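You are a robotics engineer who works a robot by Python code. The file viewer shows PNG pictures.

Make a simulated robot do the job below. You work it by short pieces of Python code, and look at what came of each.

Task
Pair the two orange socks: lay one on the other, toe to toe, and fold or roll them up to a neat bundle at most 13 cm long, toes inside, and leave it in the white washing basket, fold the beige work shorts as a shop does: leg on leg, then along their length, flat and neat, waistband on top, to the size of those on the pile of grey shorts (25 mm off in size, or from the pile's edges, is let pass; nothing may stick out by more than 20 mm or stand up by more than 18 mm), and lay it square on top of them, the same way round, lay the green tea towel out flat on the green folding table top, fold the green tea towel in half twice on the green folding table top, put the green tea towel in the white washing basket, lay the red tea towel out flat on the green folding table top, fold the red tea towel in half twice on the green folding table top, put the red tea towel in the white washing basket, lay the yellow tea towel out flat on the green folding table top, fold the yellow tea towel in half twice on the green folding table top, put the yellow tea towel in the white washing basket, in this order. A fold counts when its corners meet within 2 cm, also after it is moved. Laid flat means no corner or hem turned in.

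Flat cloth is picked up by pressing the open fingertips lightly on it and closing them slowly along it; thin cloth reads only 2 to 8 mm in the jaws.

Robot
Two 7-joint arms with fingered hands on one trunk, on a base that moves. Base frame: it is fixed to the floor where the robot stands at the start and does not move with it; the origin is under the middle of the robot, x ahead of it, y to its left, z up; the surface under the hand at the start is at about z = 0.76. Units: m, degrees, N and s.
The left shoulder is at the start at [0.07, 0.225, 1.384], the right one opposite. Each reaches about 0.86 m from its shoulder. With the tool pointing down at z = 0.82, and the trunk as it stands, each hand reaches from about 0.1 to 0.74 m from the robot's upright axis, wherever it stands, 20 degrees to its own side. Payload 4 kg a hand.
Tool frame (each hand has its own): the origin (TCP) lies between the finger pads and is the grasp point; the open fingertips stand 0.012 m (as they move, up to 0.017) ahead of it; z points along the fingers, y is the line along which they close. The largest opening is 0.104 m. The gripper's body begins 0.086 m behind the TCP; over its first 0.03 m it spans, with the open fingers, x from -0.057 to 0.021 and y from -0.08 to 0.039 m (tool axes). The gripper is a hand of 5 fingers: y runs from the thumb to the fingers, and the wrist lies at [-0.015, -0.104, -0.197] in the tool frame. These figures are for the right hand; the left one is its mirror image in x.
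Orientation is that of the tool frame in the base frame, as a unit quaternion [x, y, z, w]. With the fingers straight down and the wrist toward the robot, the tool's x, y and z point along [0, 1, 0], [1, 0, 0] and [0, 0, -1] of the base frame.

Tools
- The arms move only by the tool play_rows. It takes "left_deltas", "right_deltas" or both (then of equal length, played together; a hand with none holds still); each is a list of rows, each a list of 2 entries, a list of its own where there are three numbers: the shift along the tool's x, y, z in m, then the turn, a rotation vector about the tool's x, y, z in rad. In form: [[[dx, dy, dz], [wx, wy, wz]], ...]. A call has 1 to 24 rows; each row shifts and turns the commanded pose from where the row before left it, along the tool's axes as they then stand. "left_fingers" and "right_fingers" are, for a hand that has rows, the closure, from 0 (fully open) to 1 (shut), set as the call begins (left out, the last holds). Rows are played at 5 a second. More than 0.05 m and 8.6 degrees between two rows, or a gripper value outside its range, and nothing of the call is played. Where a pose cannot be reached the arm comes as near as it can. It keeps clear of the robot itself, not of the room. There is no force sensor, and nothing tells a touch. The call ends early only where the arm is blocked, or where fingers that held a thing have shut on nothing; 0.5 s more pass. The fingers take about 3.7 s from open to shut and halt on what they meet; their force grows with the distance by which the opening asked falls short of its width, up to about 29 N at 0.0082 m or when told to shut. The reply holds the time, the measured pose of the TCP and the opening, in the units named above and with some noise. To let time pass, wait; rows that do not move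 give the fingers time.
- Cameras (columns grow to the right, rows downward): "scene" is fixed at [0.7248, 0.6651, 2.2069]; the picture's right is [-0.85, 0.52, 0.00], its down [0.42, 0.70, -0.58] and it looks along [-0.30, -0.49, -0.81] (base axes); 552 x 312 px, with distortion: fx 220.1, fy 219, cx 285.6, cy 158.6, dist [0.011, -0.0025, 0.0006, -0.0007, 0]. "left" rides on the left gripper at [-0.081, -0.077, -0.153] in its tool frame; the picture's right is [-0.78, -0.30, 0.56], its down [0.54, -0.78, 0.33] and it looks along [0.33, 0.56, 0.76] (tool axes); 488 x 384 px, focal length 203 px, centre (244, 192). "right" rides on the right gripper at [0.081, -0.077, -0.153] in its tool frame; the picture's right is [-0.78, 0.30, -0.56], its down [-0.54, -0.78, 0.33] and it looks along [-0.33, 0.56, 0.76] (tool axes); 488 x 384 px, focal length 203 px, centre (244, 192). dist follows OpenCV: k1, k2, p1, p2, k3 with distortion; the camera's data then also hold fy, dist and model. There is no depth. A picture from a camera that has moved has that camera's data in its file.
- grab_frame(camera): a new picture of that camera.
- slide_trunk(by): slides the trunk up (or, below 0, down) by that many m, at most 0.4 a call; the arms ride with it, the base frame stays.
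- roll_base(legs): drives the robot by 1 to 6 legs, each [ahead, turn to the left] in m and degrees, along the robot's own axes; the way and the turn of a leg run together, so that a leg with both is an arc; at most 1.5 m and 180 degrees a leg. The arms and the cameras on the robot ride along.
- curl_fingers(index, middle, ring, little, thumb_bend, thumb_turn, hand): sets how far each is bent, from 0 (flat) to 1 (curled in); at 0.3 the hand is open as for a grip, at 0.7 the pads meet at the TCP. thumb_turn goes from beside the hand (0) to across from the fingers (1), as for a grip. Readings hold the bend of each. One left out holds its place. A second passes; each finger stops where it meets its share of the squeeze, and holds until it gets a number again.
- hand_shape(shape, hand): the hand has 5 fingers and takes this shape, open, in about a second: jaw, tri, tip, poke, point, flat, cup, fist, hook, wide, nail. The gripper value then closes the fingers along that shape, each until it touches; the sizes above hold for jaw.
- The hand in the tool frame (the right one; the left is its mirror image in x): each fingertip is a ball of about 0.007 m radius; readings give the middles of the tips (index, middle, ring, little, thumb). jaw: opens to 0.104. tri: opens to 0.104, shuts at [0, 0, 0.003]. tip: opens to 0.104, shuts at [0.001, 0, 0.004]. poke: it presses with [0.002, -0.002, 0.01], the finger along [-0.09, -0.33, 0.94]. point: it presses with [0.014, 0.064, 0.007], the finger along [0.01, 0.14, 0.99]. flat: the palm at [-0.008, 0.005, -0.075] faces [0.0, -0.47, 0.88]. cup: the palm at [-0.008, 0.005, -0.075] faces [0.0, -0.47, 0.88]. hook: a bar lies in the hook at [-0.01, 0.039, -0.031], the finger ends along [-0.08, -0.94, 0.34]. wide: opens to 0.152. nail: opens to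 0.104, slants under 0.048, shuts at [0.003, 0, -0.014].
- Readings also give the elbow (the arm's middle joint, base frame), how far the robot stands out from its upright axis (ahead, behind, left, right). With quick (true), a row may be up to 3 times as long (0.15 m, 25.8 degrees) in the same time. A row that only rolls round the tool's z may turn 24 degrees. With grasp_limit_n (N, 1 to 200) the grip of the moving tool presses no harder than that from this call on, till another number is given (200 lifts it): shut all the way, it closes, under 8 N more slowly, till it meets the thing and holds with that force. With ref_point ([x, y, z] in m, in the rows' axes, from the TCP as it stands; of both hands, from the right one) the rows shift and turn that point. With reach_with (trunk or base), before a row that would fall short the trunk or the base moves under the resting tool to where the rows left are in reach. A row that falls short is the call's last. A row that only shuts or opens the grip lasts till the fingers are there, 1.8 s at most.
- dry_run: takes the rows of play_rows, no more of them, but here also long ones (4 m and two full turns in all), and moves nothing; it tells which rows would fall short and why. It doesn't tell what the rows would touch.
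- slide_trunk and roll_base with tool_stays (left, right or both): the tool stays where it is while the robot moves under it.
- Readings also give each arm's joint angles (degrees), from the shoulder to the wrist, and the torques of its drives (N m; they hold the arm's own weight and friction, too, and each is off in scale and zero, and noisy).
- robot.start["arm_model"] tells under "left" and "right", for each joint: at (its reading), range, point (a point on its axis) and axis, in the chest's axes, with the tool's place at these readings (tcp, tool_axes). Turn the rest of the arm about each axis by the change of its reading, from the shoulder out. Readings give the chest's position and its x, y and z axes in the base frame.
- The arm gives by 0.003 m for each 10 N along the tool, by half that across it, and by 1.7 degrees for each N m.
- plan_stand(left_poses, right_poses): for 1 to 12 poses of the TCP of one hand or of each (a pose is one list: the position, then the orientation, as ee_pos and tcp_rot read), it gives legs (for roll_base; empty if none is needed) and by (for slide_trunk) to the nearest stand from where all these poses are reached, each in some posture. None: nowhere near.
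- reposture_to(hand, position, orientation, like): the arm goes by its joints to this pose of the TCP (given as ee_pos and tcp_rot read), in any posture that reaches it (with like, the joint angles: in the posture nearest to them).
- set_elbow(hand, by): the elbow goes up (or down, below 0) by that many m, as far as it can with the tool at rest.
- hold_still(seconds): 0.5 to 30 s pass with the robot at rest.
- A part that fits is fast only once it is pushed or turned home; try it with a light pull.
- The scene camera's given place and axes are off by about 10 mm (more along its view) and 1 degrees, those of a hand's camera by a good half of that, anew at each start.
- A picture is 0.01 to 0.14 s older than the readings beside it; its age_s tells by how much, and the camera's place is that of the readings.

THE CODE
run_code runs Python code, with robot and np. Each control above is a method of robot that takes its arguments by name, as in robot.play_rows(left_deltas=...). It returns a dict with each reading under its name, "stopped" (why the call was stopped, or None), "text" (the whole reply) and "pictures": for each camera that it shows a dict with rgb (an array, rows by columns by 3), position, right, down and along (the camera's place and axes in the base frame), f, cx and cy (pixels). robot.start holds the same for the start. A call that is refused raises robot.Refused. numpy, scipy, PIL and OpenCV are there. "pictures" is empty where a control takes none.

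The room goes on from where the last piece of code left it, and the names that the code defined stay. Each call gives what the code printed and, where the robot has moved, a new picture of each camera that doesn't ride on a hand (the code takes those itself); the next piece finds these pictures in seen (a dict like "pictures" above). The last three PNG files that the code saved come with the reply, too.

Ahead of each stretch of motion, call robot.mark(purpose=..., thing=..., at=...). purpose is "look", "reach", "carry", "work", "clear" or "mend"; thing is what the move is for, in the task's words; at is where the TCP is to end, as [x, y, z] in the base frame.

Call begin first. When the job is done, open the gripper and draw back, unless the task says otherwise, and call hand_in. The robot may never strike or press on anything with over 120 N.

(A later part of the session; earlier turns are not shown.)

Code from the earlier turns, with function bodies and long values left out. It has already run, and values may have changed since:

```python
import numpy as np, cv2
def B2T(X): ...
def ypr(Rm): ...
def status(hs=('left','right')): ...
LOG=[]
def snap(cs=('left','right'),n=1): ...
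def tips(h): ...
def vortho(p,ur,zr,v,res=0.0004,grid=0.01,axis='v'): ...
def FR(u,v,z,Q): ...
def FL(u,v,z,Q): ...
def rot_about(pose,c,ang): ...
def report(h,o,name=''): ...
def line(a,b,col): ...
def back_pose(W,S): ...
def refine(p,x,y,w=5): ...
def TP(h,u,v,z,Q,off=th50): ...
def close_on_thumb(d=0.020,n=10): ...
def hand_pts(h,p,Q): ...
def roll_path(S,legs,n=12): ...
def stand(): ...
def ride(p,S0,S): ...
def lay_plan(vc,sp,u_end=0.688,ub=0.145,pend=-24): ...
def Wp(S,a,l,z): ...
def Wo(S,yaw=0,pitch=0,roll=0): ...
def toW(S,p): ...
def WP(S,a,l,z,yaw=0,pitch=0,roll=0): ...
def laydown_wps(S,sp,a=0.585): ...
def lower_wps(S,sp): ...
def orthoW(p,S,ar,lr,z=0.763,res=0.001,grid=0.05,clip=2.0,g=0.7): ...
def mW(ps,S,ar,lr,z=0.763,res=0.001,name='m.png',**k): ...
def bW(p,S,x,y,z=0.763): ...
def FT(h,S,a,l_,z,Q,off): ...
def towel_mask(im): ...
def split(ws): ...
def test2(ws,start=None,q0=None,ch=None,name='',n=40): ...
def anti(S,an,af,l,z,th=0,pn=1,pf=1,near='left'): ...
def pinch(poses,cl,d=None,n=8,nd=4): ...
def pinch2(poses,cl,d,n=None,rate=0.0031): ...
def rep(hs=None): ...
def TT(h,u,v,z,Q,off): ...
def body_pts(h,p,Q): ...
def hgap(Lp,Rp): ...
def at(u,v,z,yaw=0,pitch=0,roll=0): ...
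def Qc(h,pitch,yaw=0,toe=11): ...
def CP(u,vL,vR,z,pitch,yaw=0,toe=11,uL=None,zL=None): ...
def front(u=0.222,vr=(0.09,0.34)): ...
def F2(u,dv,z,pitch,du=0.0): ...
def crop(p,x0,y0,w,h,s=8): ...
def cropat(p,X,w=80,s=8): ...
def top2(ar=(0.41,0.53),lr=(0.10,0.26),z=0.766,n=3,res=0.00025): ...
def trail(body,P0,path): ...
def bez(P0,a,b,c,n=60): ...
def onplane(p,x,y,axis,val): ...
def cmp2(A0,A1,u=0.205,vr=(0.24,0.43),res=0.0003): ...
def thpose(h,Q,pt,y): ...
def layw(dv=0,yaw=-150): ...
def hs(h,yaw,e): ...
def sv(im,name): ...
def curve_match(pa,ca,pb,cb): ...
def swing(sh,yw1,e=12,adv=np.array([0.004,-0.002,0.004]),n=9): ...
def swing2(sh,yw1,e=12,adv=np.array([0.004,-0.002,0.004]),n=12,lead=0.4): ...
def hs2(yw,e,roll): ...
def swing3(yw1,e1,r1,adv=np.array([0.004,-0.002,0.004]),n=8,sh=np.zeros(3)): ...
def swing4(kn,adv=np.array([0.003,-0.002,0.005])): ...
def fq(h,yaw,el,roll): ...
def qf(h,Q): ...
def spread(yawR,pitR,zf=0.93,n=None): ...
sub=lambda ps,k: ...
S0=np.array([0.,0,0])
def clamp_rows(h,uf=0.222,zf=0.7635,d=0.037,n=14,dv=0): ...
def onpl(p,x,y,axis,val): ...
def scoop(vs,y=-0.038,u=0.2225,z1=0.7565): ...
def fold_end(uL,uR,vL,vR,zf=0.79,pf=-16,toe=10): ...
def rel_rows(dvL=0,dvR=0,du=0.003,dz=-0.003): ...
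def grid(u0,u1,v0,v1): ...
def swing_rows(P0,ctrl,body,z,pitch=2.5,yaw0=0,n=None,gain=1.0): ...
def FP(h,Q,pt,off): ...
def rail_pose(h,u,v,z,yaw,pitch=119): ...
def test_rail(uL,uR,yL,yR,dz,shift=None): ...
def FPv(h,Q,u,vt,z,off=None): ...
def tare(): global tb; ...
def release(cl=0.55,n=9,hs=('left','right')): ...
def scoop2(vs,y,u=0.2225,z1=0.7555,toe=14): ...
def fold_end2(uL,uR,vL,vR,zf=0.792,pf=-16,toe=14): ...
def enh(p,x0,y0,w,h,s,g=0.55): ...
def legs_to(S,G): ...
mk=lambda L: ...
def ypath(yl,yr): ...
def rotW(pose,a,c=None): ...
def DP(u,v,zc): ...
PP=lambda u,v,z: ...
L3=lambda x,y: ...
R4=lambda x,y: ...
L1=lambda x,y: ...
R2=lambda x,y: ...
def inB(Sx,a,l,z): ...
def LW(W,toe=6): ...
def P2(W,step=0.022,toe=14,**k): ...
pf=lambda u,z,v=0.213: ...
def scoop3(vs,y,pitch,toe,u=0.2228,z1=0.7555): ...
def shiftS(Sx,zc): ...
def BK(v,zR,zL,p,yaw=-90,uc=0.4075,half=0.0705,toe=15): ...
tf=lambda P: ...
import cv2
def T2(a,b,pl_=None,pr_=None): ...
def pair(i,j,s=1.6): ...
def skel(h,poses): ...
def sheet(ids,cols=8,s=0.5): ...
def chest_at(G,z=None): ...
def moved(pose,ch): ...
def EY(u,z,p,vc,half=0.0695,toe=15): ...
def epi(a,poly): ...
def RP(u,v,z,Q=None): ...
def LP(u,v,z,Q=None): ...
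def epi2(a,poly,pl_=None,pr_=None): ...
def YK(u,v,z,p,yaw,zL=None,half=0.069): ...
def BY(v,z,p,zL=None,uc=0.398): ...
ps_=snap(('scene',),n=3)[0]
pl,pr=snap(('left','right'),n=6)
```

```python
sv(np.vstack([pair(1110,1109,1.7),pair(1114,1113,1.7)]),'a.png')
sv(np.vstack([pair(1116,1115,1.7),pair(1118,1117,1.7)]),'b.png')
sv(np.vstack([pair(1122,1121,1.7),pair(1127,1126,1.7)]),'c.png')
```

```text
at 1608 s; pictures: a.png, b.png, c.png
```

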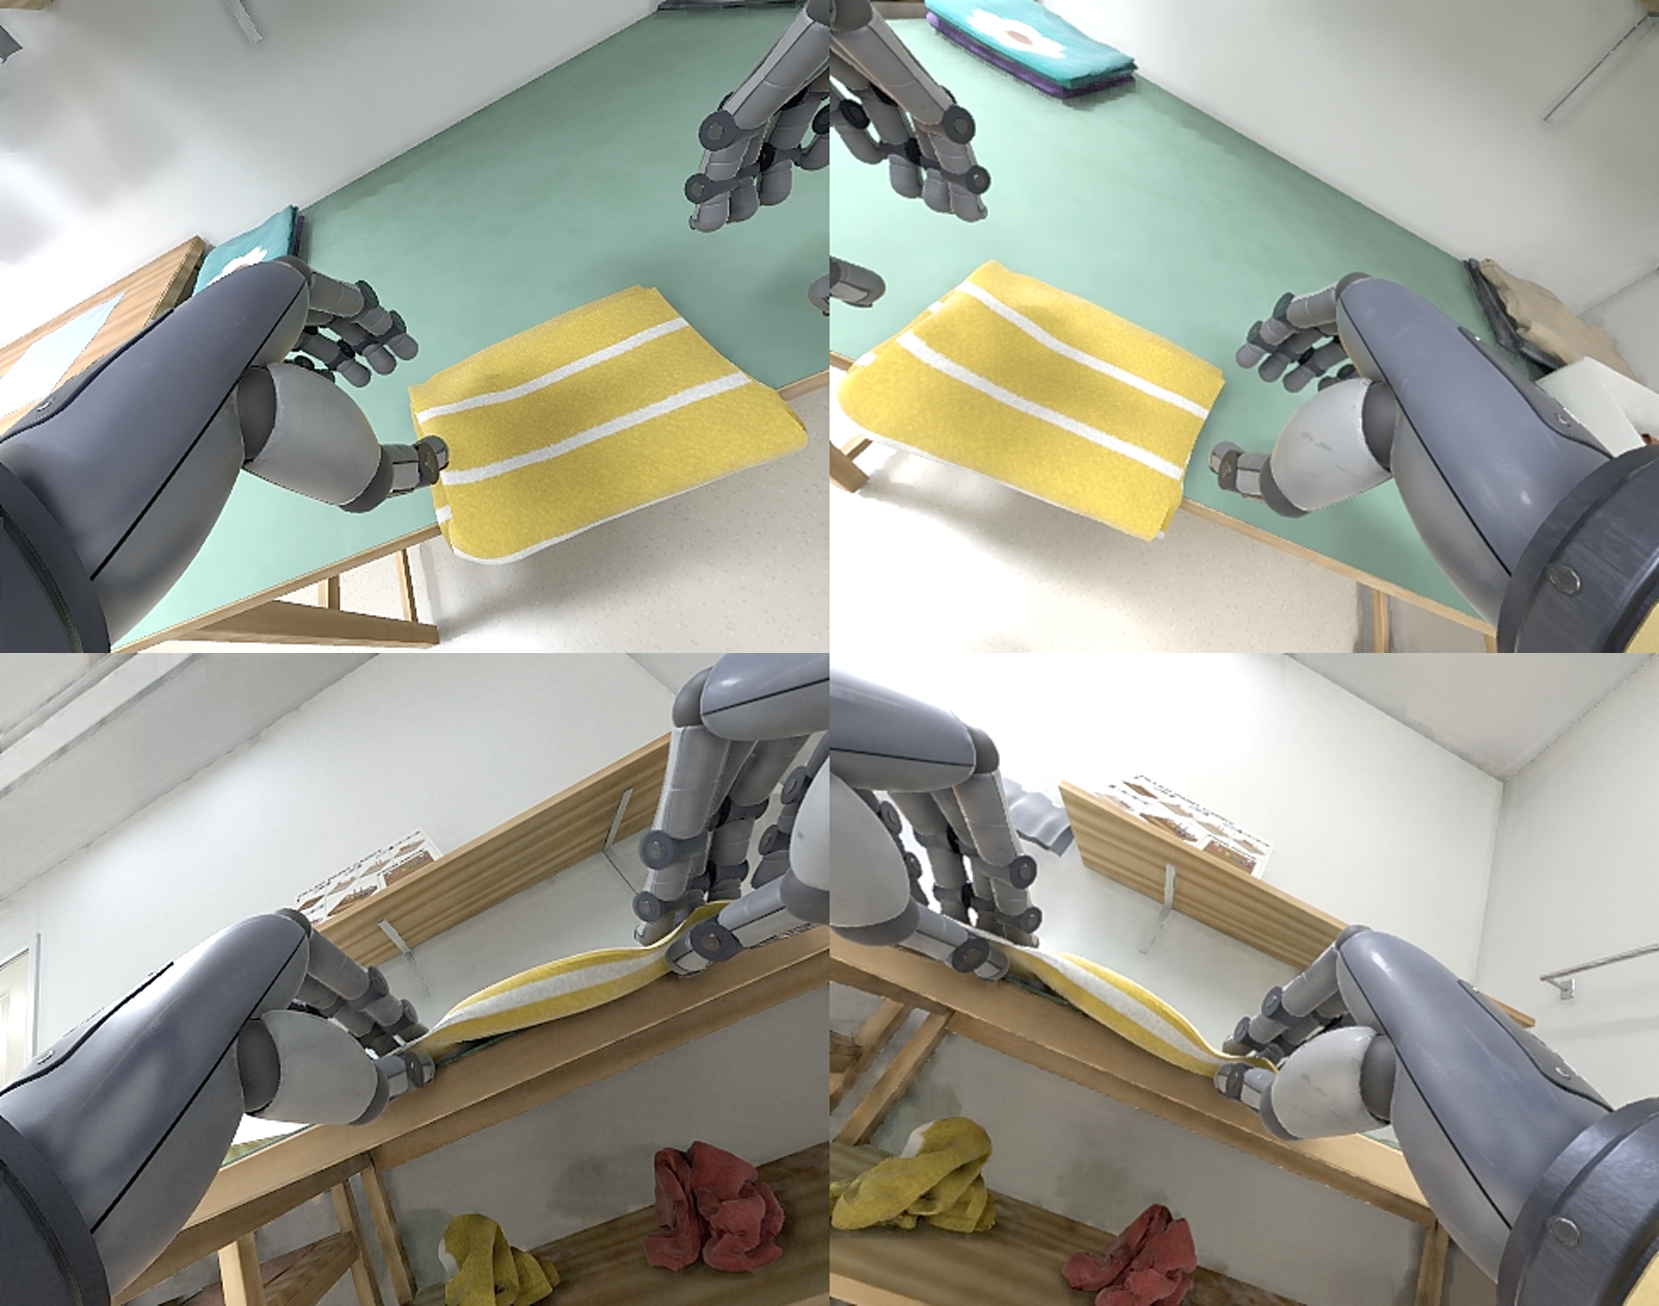

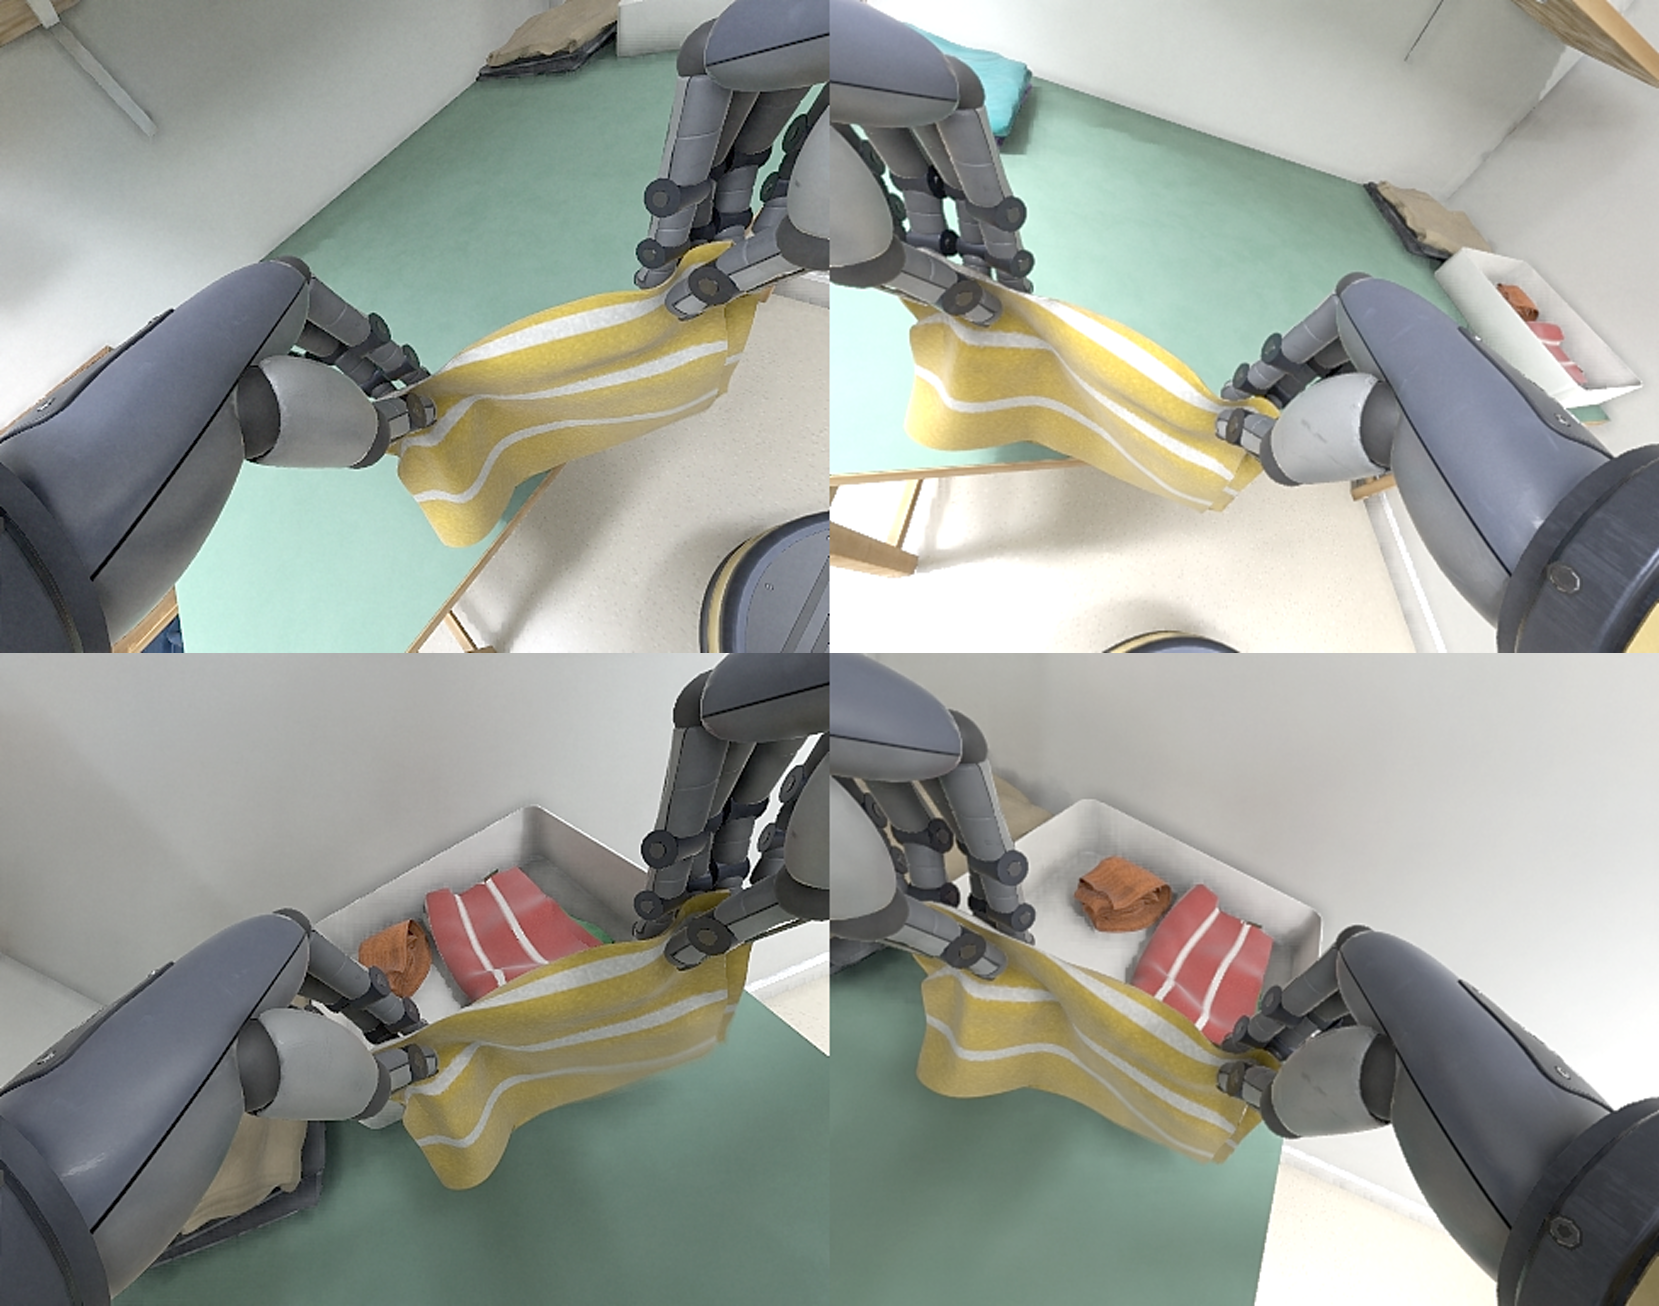

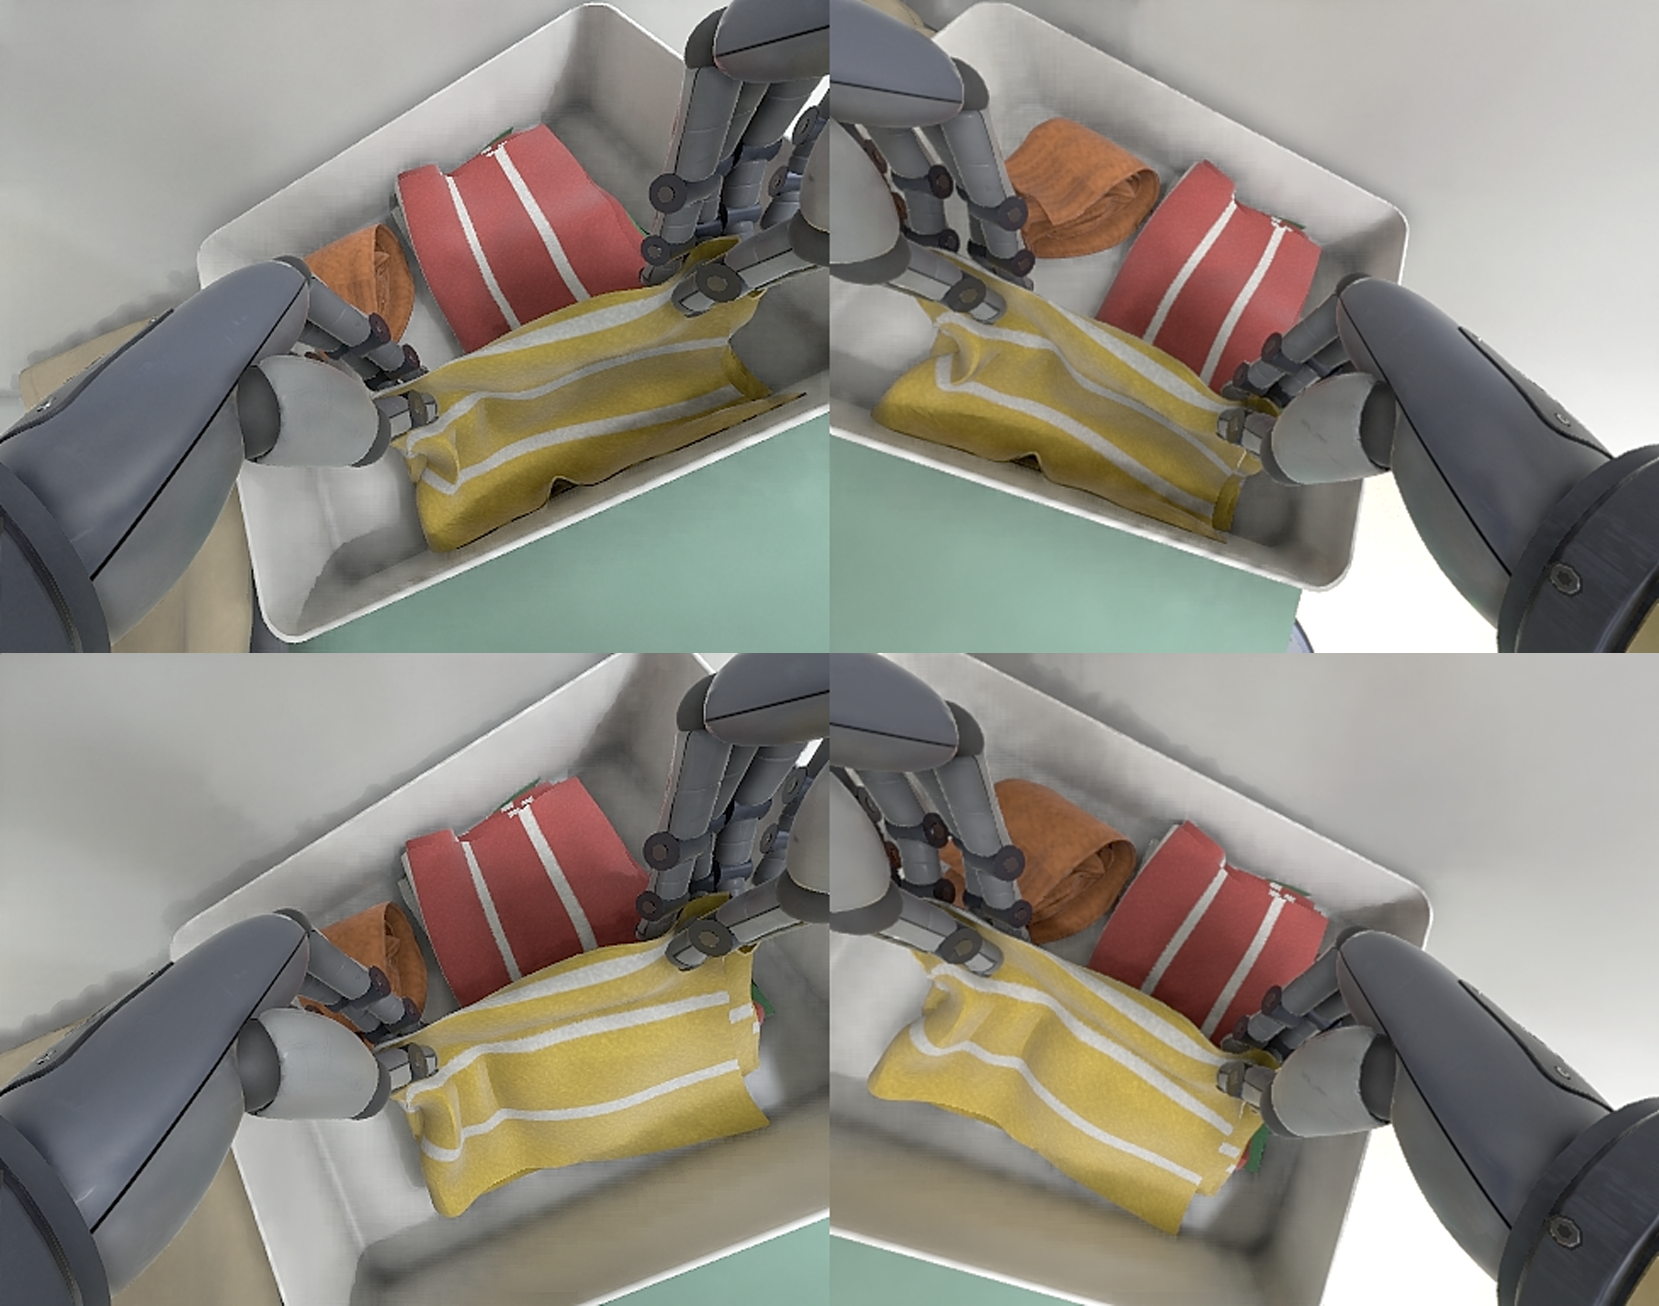

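```python
sv(np.hstack([crop(LOG[1115],385,135,80,120,8),crop(LOG[1116],195,225,80,120,8)]),'a.png')
sv(np.hstack([crop(LOG[1117],385,135,80,120,8),crop(LOG[1118],195,225,80,120,8)]),'b.png')
sv(np.hstack([crop(LOG[1121],395,140,90,120,8),crop(LOG[1122],195,225,90,120,8)]),'c.png')
```

```text
at 1608 s; pictures: a.png, b.png, c.png
```

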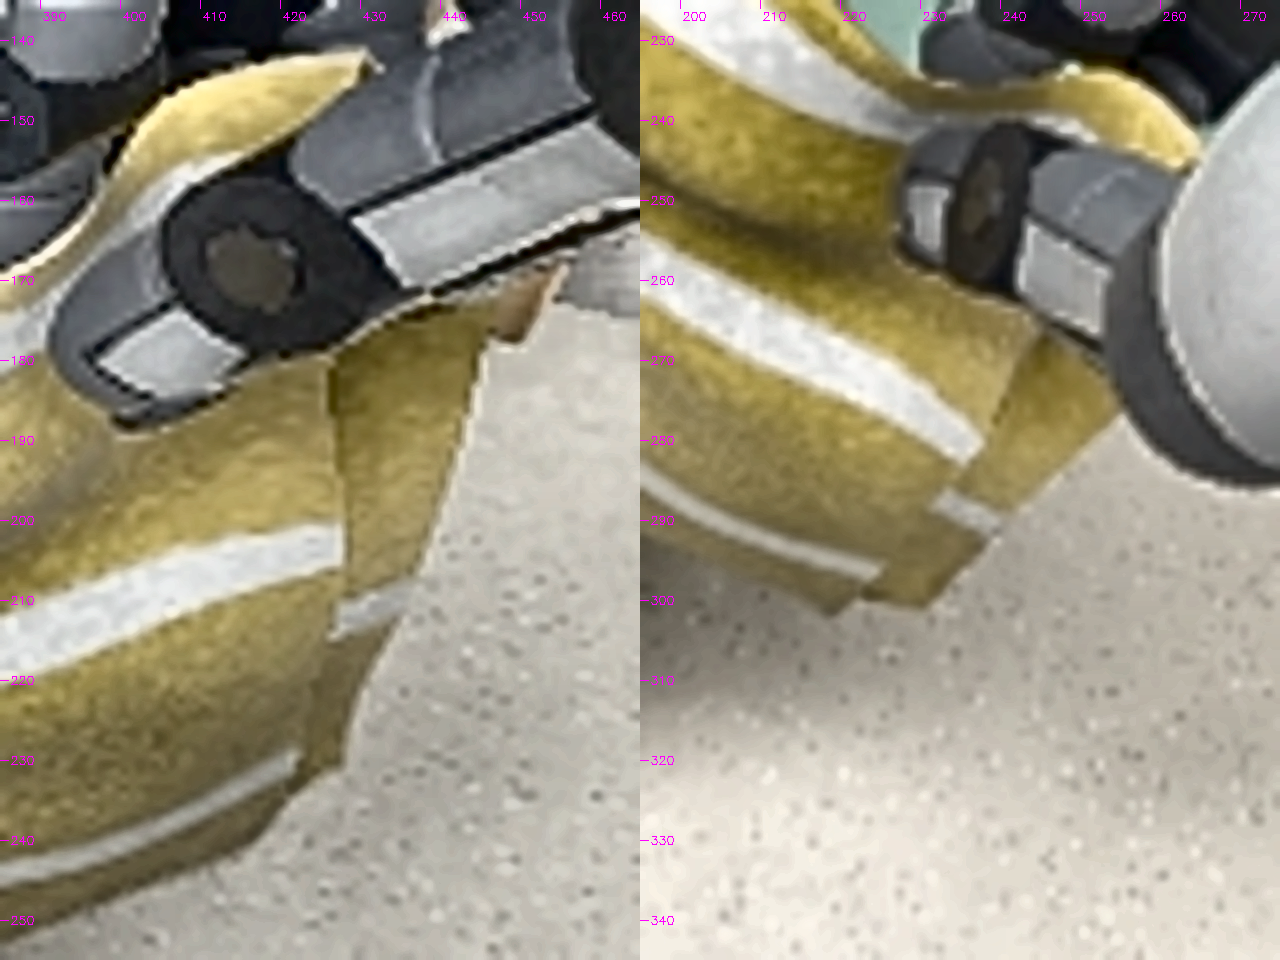

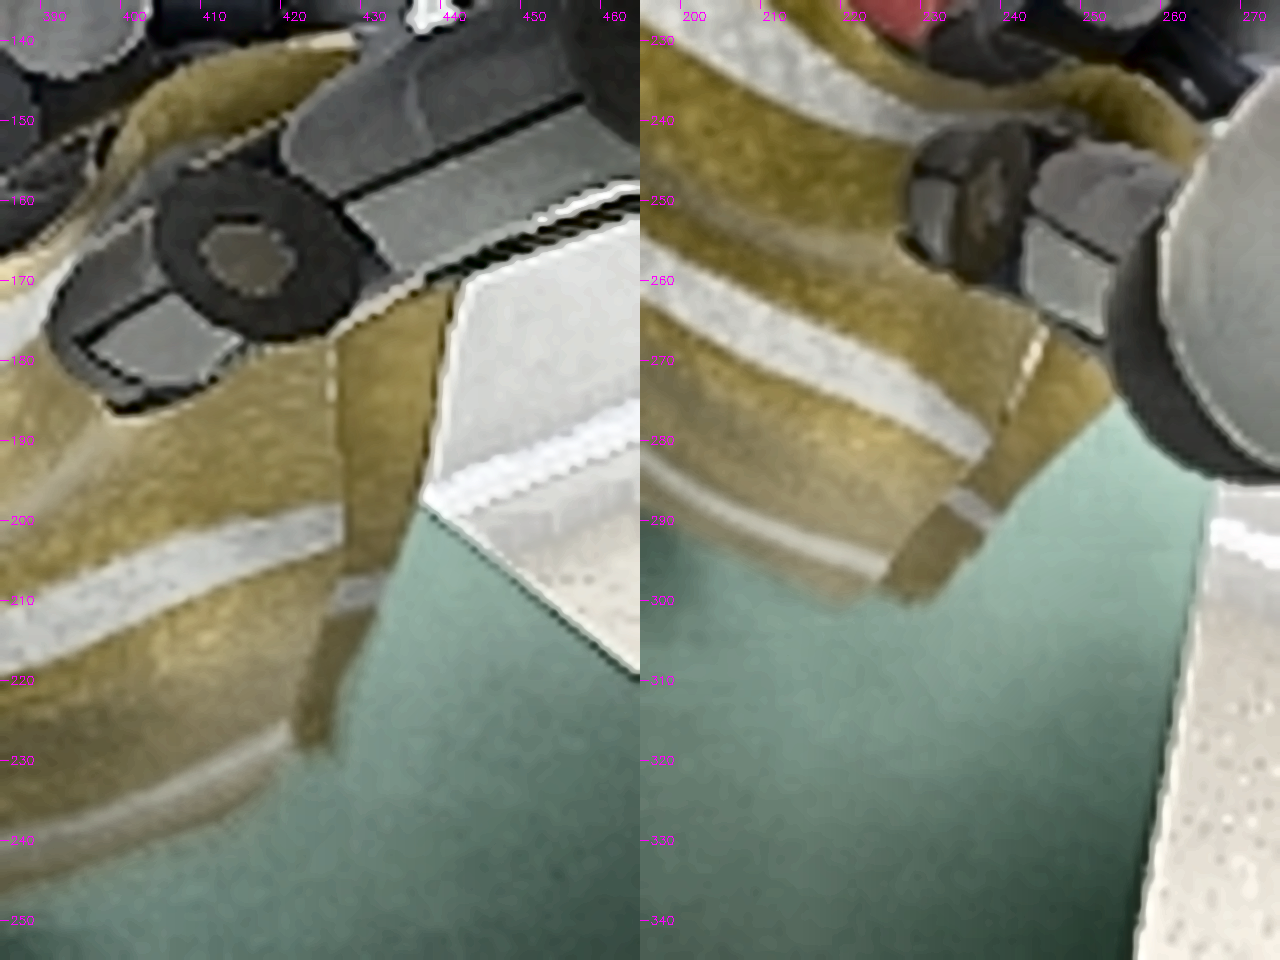

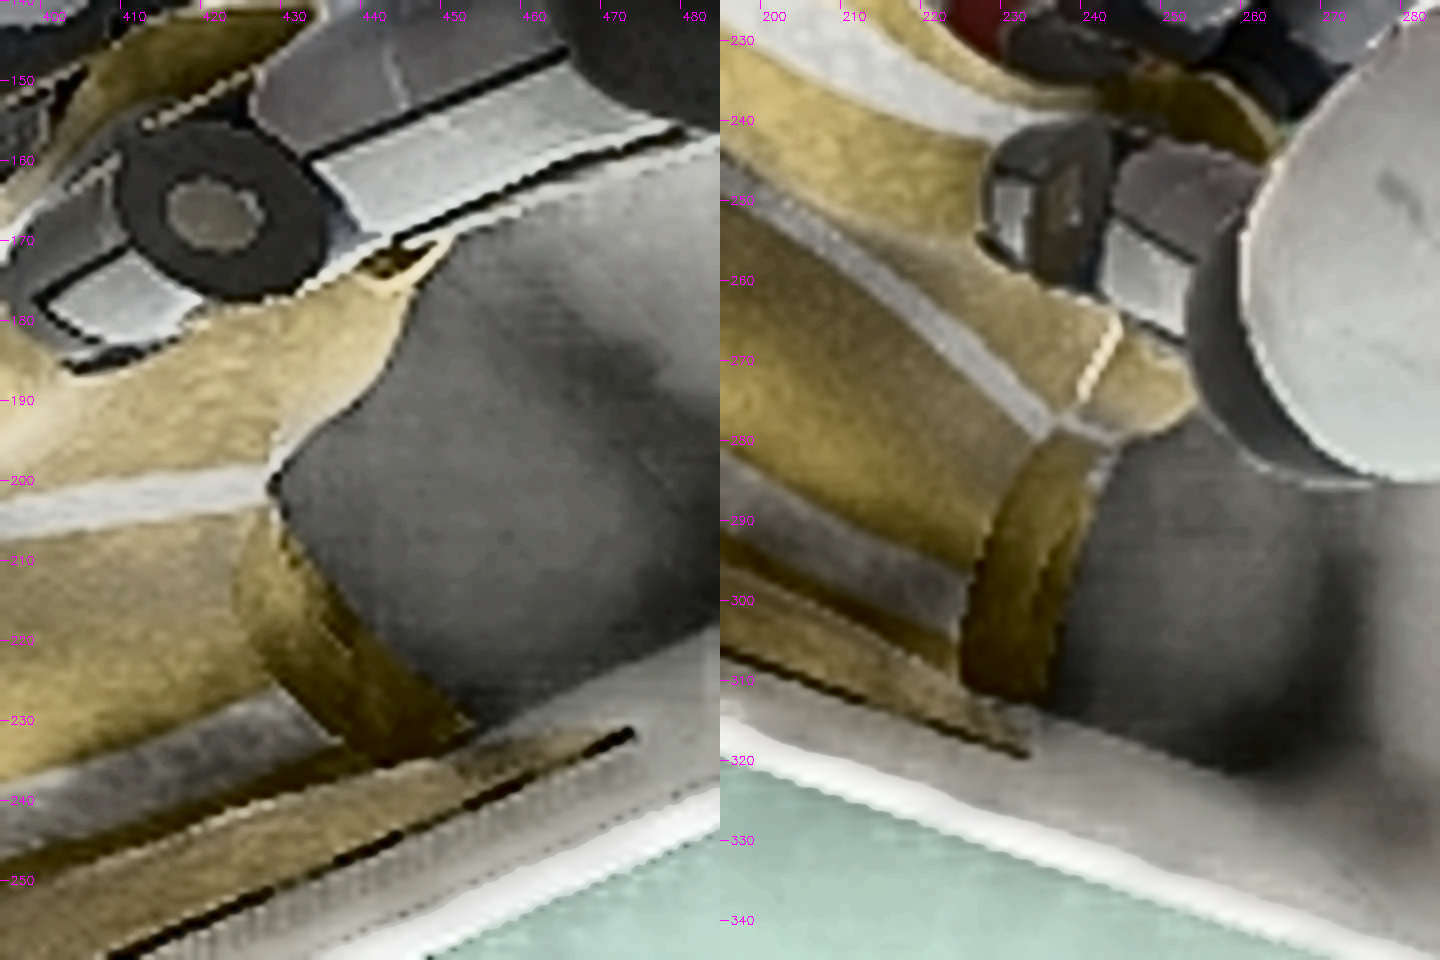

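```python
a,b=LOG[1115],LOG[1116]
t,Q=b['tool']
for nm,l,r in [('L4s2',(427.5,203),(236.5,281)),('L4s1',(422,230),(224.5,296.5)),('L4tip',(417,240),(219,302)),('As',(435.5,209.5),(239.5,290.5)),('Atip?',(431,218),(237.5,294)),('Btip',(427.5,231),(231,301)),('crease',(431,143),(264,244))]:
    X,e=T2(l,r,a,b); print(nm,X,e,'rel',(X-t).round(3),'dist',np.linalg.norm(X-t).round(3))
t,Q=pr['tool']
for nm,l,r in [('L4s2',(421,203),(236.5,282.5)),('L4s1',(431.5,245.5),(216,315.5)),('L4tip',(438,276),(200.5,340)),('As',(437,211.5),(240,297)),('Bs',(443.5,223),(236.5,308.5)),('Btip',(446,248),(224.5,326)),('redlow',(470.5,204),(261,312)),('redup',(445,198),(253,294)),('green',(480,221),(260.5,329))]:
    X,e=T2(l,r,pl,pr); print(nm,X,e,'rel',(X-t).round(3),'dist',np.linalg.norm(X-t).round(3))
```

```text
L4s2 [0.1797 0.2033 0.8686] [0.0012 0.0012] rel [-0.024 -0.009 -0.053] dist 0.059
L4s1 [0.1752 0.199  0.8148] [0.0011 0.0011] rel [-0.029 -0.014 -0.107] dist 0.112
L4tip [0.1749 0.1962 0.7839] [0.0017 0.0017] rel [-0.029 -0.017 -0.138] dist 0.142
As [0.1737 0.1932 0.8493] [0.0013 0.0013] rel [-0.03  -0.02  -0.072] dist 0.081
Atip? [0.175  0.183  0.8183] [0.0008 0.0008] rel [-0.029 -0.03  -0.103] dist 0.112
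Btip [0.1726 0.1805 0.7866] [0.0008 0.0008] rel [-0.031 -0.032 -0.135] dist 0.142
crease [0.1926 0.2003 0.9324] [0.0007 0.0007] rel [-0.011 -0.012  0.011] dist 0.02
L4s2 [ 0.3289 -0.4983  0.7929] [0.0016 0.0016] rel [-0.02   0.045 -0.031] dist 0.058
L4s1 [ 0.3291 -0.4521  0.7715] [0.0013 0.0013] rel [-0.019  0.091 -0.052] dist 0.107
L4tip [ 0.3297 -0.4138  0.7533] [0.0017 0.0017] rel [-0.019  0.13  -0.07 ] dist 0.149
As [ 0.3172 -0.4843  0.7866] [0.0014 0.0014] rel [-0.031  0.059 -0.037] dist 0.076
Bs [ 0.3137 -0.4703  0.7801] [0.0016 0.0016] rel [-0.035  0.073 -0.044] dist 0.092
Btip [ 0.3112 -0.4389  0.7577] [0.0015 0.0015] rel [-0.037  0.104 -0.066] dist 0.129
redlow [ 0.2897 -0.4791  0.7872] [0.0018 0.0018] rel [-0.059  0.064 -0.036] dist 0.094
redup [ 0.3059 -0.4928  0.7878] [0.0017 0.0017] rel [-0.043  0.051 -0.036] dist 0.075
green [ 0.267  -0.4493  0.7536] [0.0021 0.0021] rel [-0.081  0.094 -0.07 ] dist 0.143
at 1608 s; pictures: none, as the robot has not moved
```

```python
sv(np.hstack([crop(LOG[1109],360,155,125,125,7),crop(LOG[1110],150,205,125,125,7)]),'a.png')
sv(np.vstack([pair(1106,1105,1.7),pair(1112,1111,1.7)]),'b.png')
mW([LOG[1109],LOG[1110]],S0,(0.17,0.36),(0.03,0.31),0.767,0.00035,'m.png')
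```

```text
at 1608 s; pictures: a.png, b.png, m.png
```

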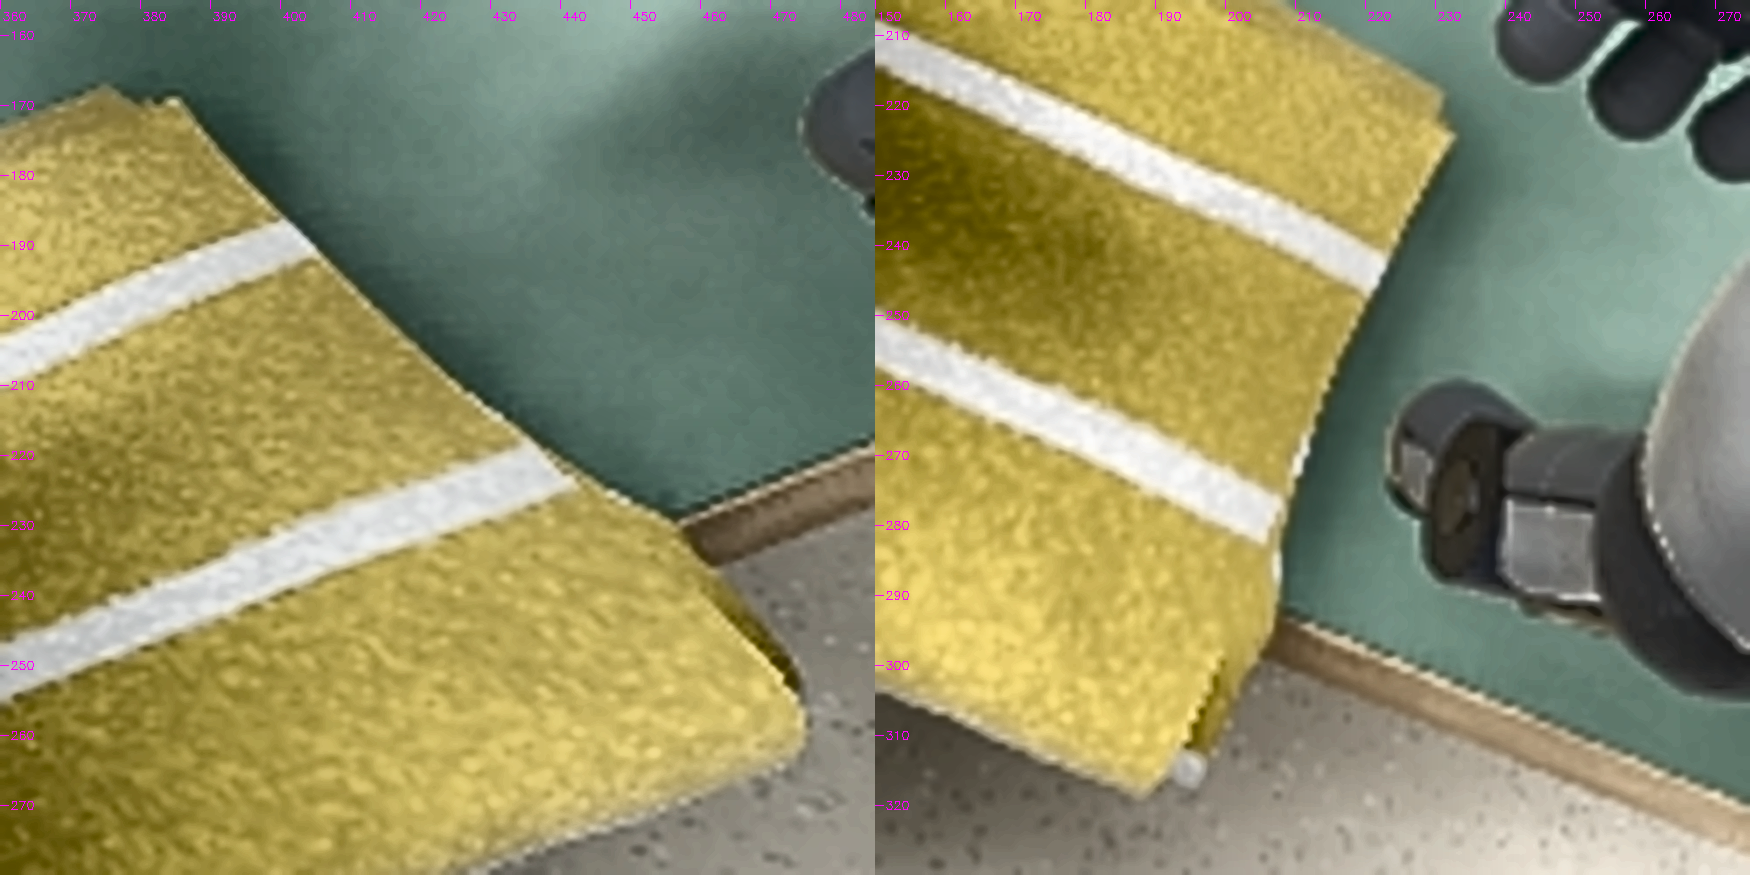

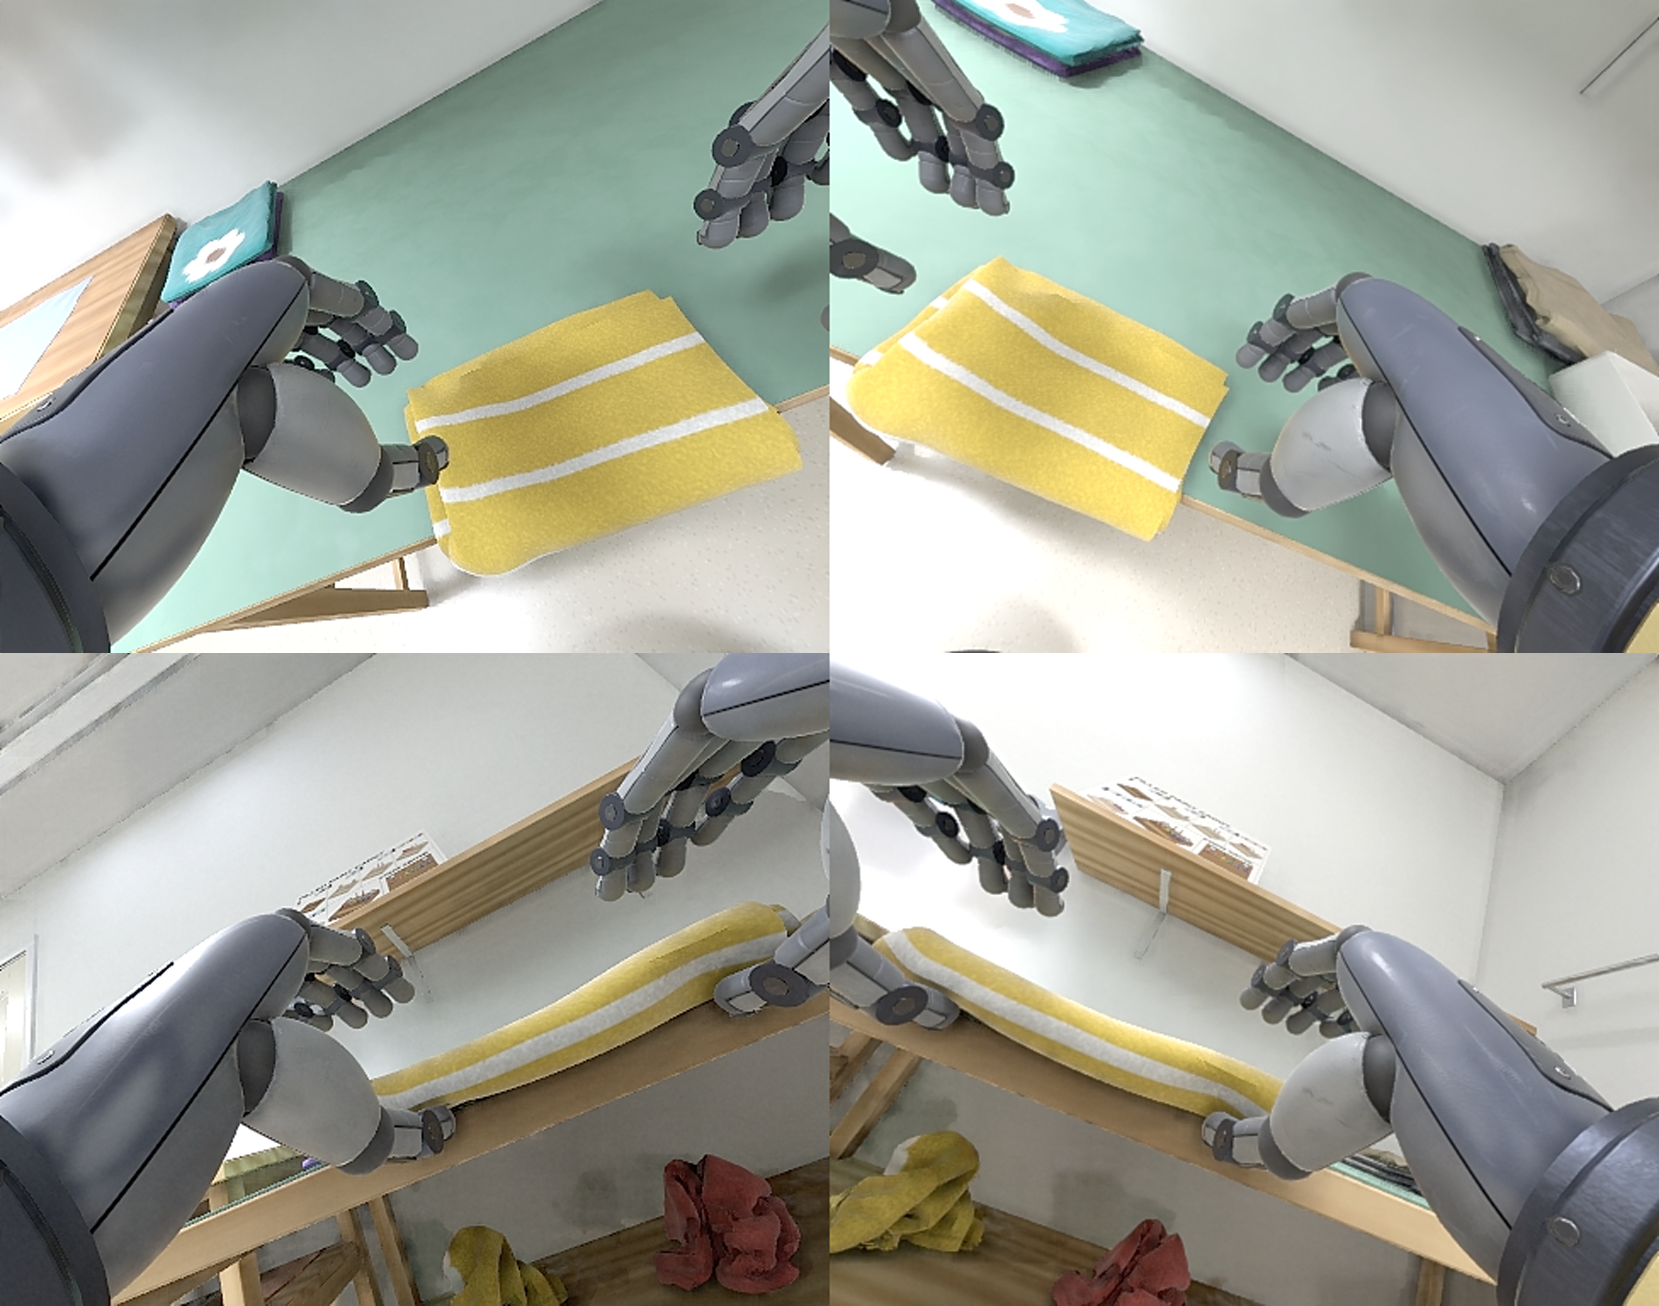

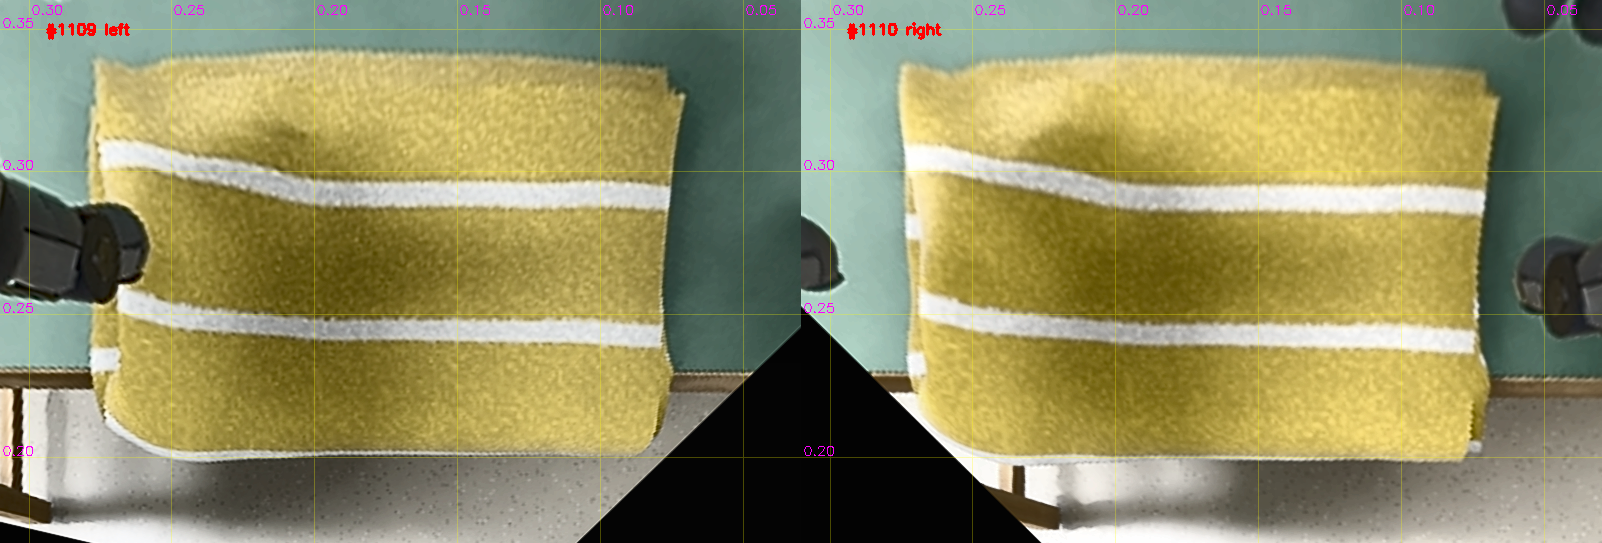

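```python
pr2=snap(('right',),n=16)[0]
def cz(p,x0,y0,w,h,s,g=0.5):
    im=cv2.resize(p['rgb'][y0:y0+h,x0:x0+w],None,fx=s,fy=s,interpolation=cv2.INTER_LANCZOS4)
    im=((im/255.)**g*255).astype(np.uint8)
    for x in range(int(np.ceil(x0/10))*10,x0+w,10): cv2.putText(im,str(x),((x-x0)*s+2,12),0,0.4,(255,0,255),1); cv2.line(im,((x-x0)*s,0),((x-x0)*s,8),(255,0,255),1)
    for y in range(int(np.ceil(y0/10))*10,y0+h,10): cv2.putText(im,str(y),(10,(y-y0)*s+4),0,0.4,(255,0,255),1); cv2.line(im,(0,(y-y0)*s),(8,(y-y0)*s),(255,0,255),1)
    return im
sv(np.hstack([cz(LOG[i],210,265,55,70,11) for i in (1122,1127,pr2['id'])]),'a.png')
sv(np.hstack([cz(LOG[i],215,262,45,48,14) for i in (1116,1118)]),'b.png')
```

```text
at 1608 s; pictures: a.png, b.png
```

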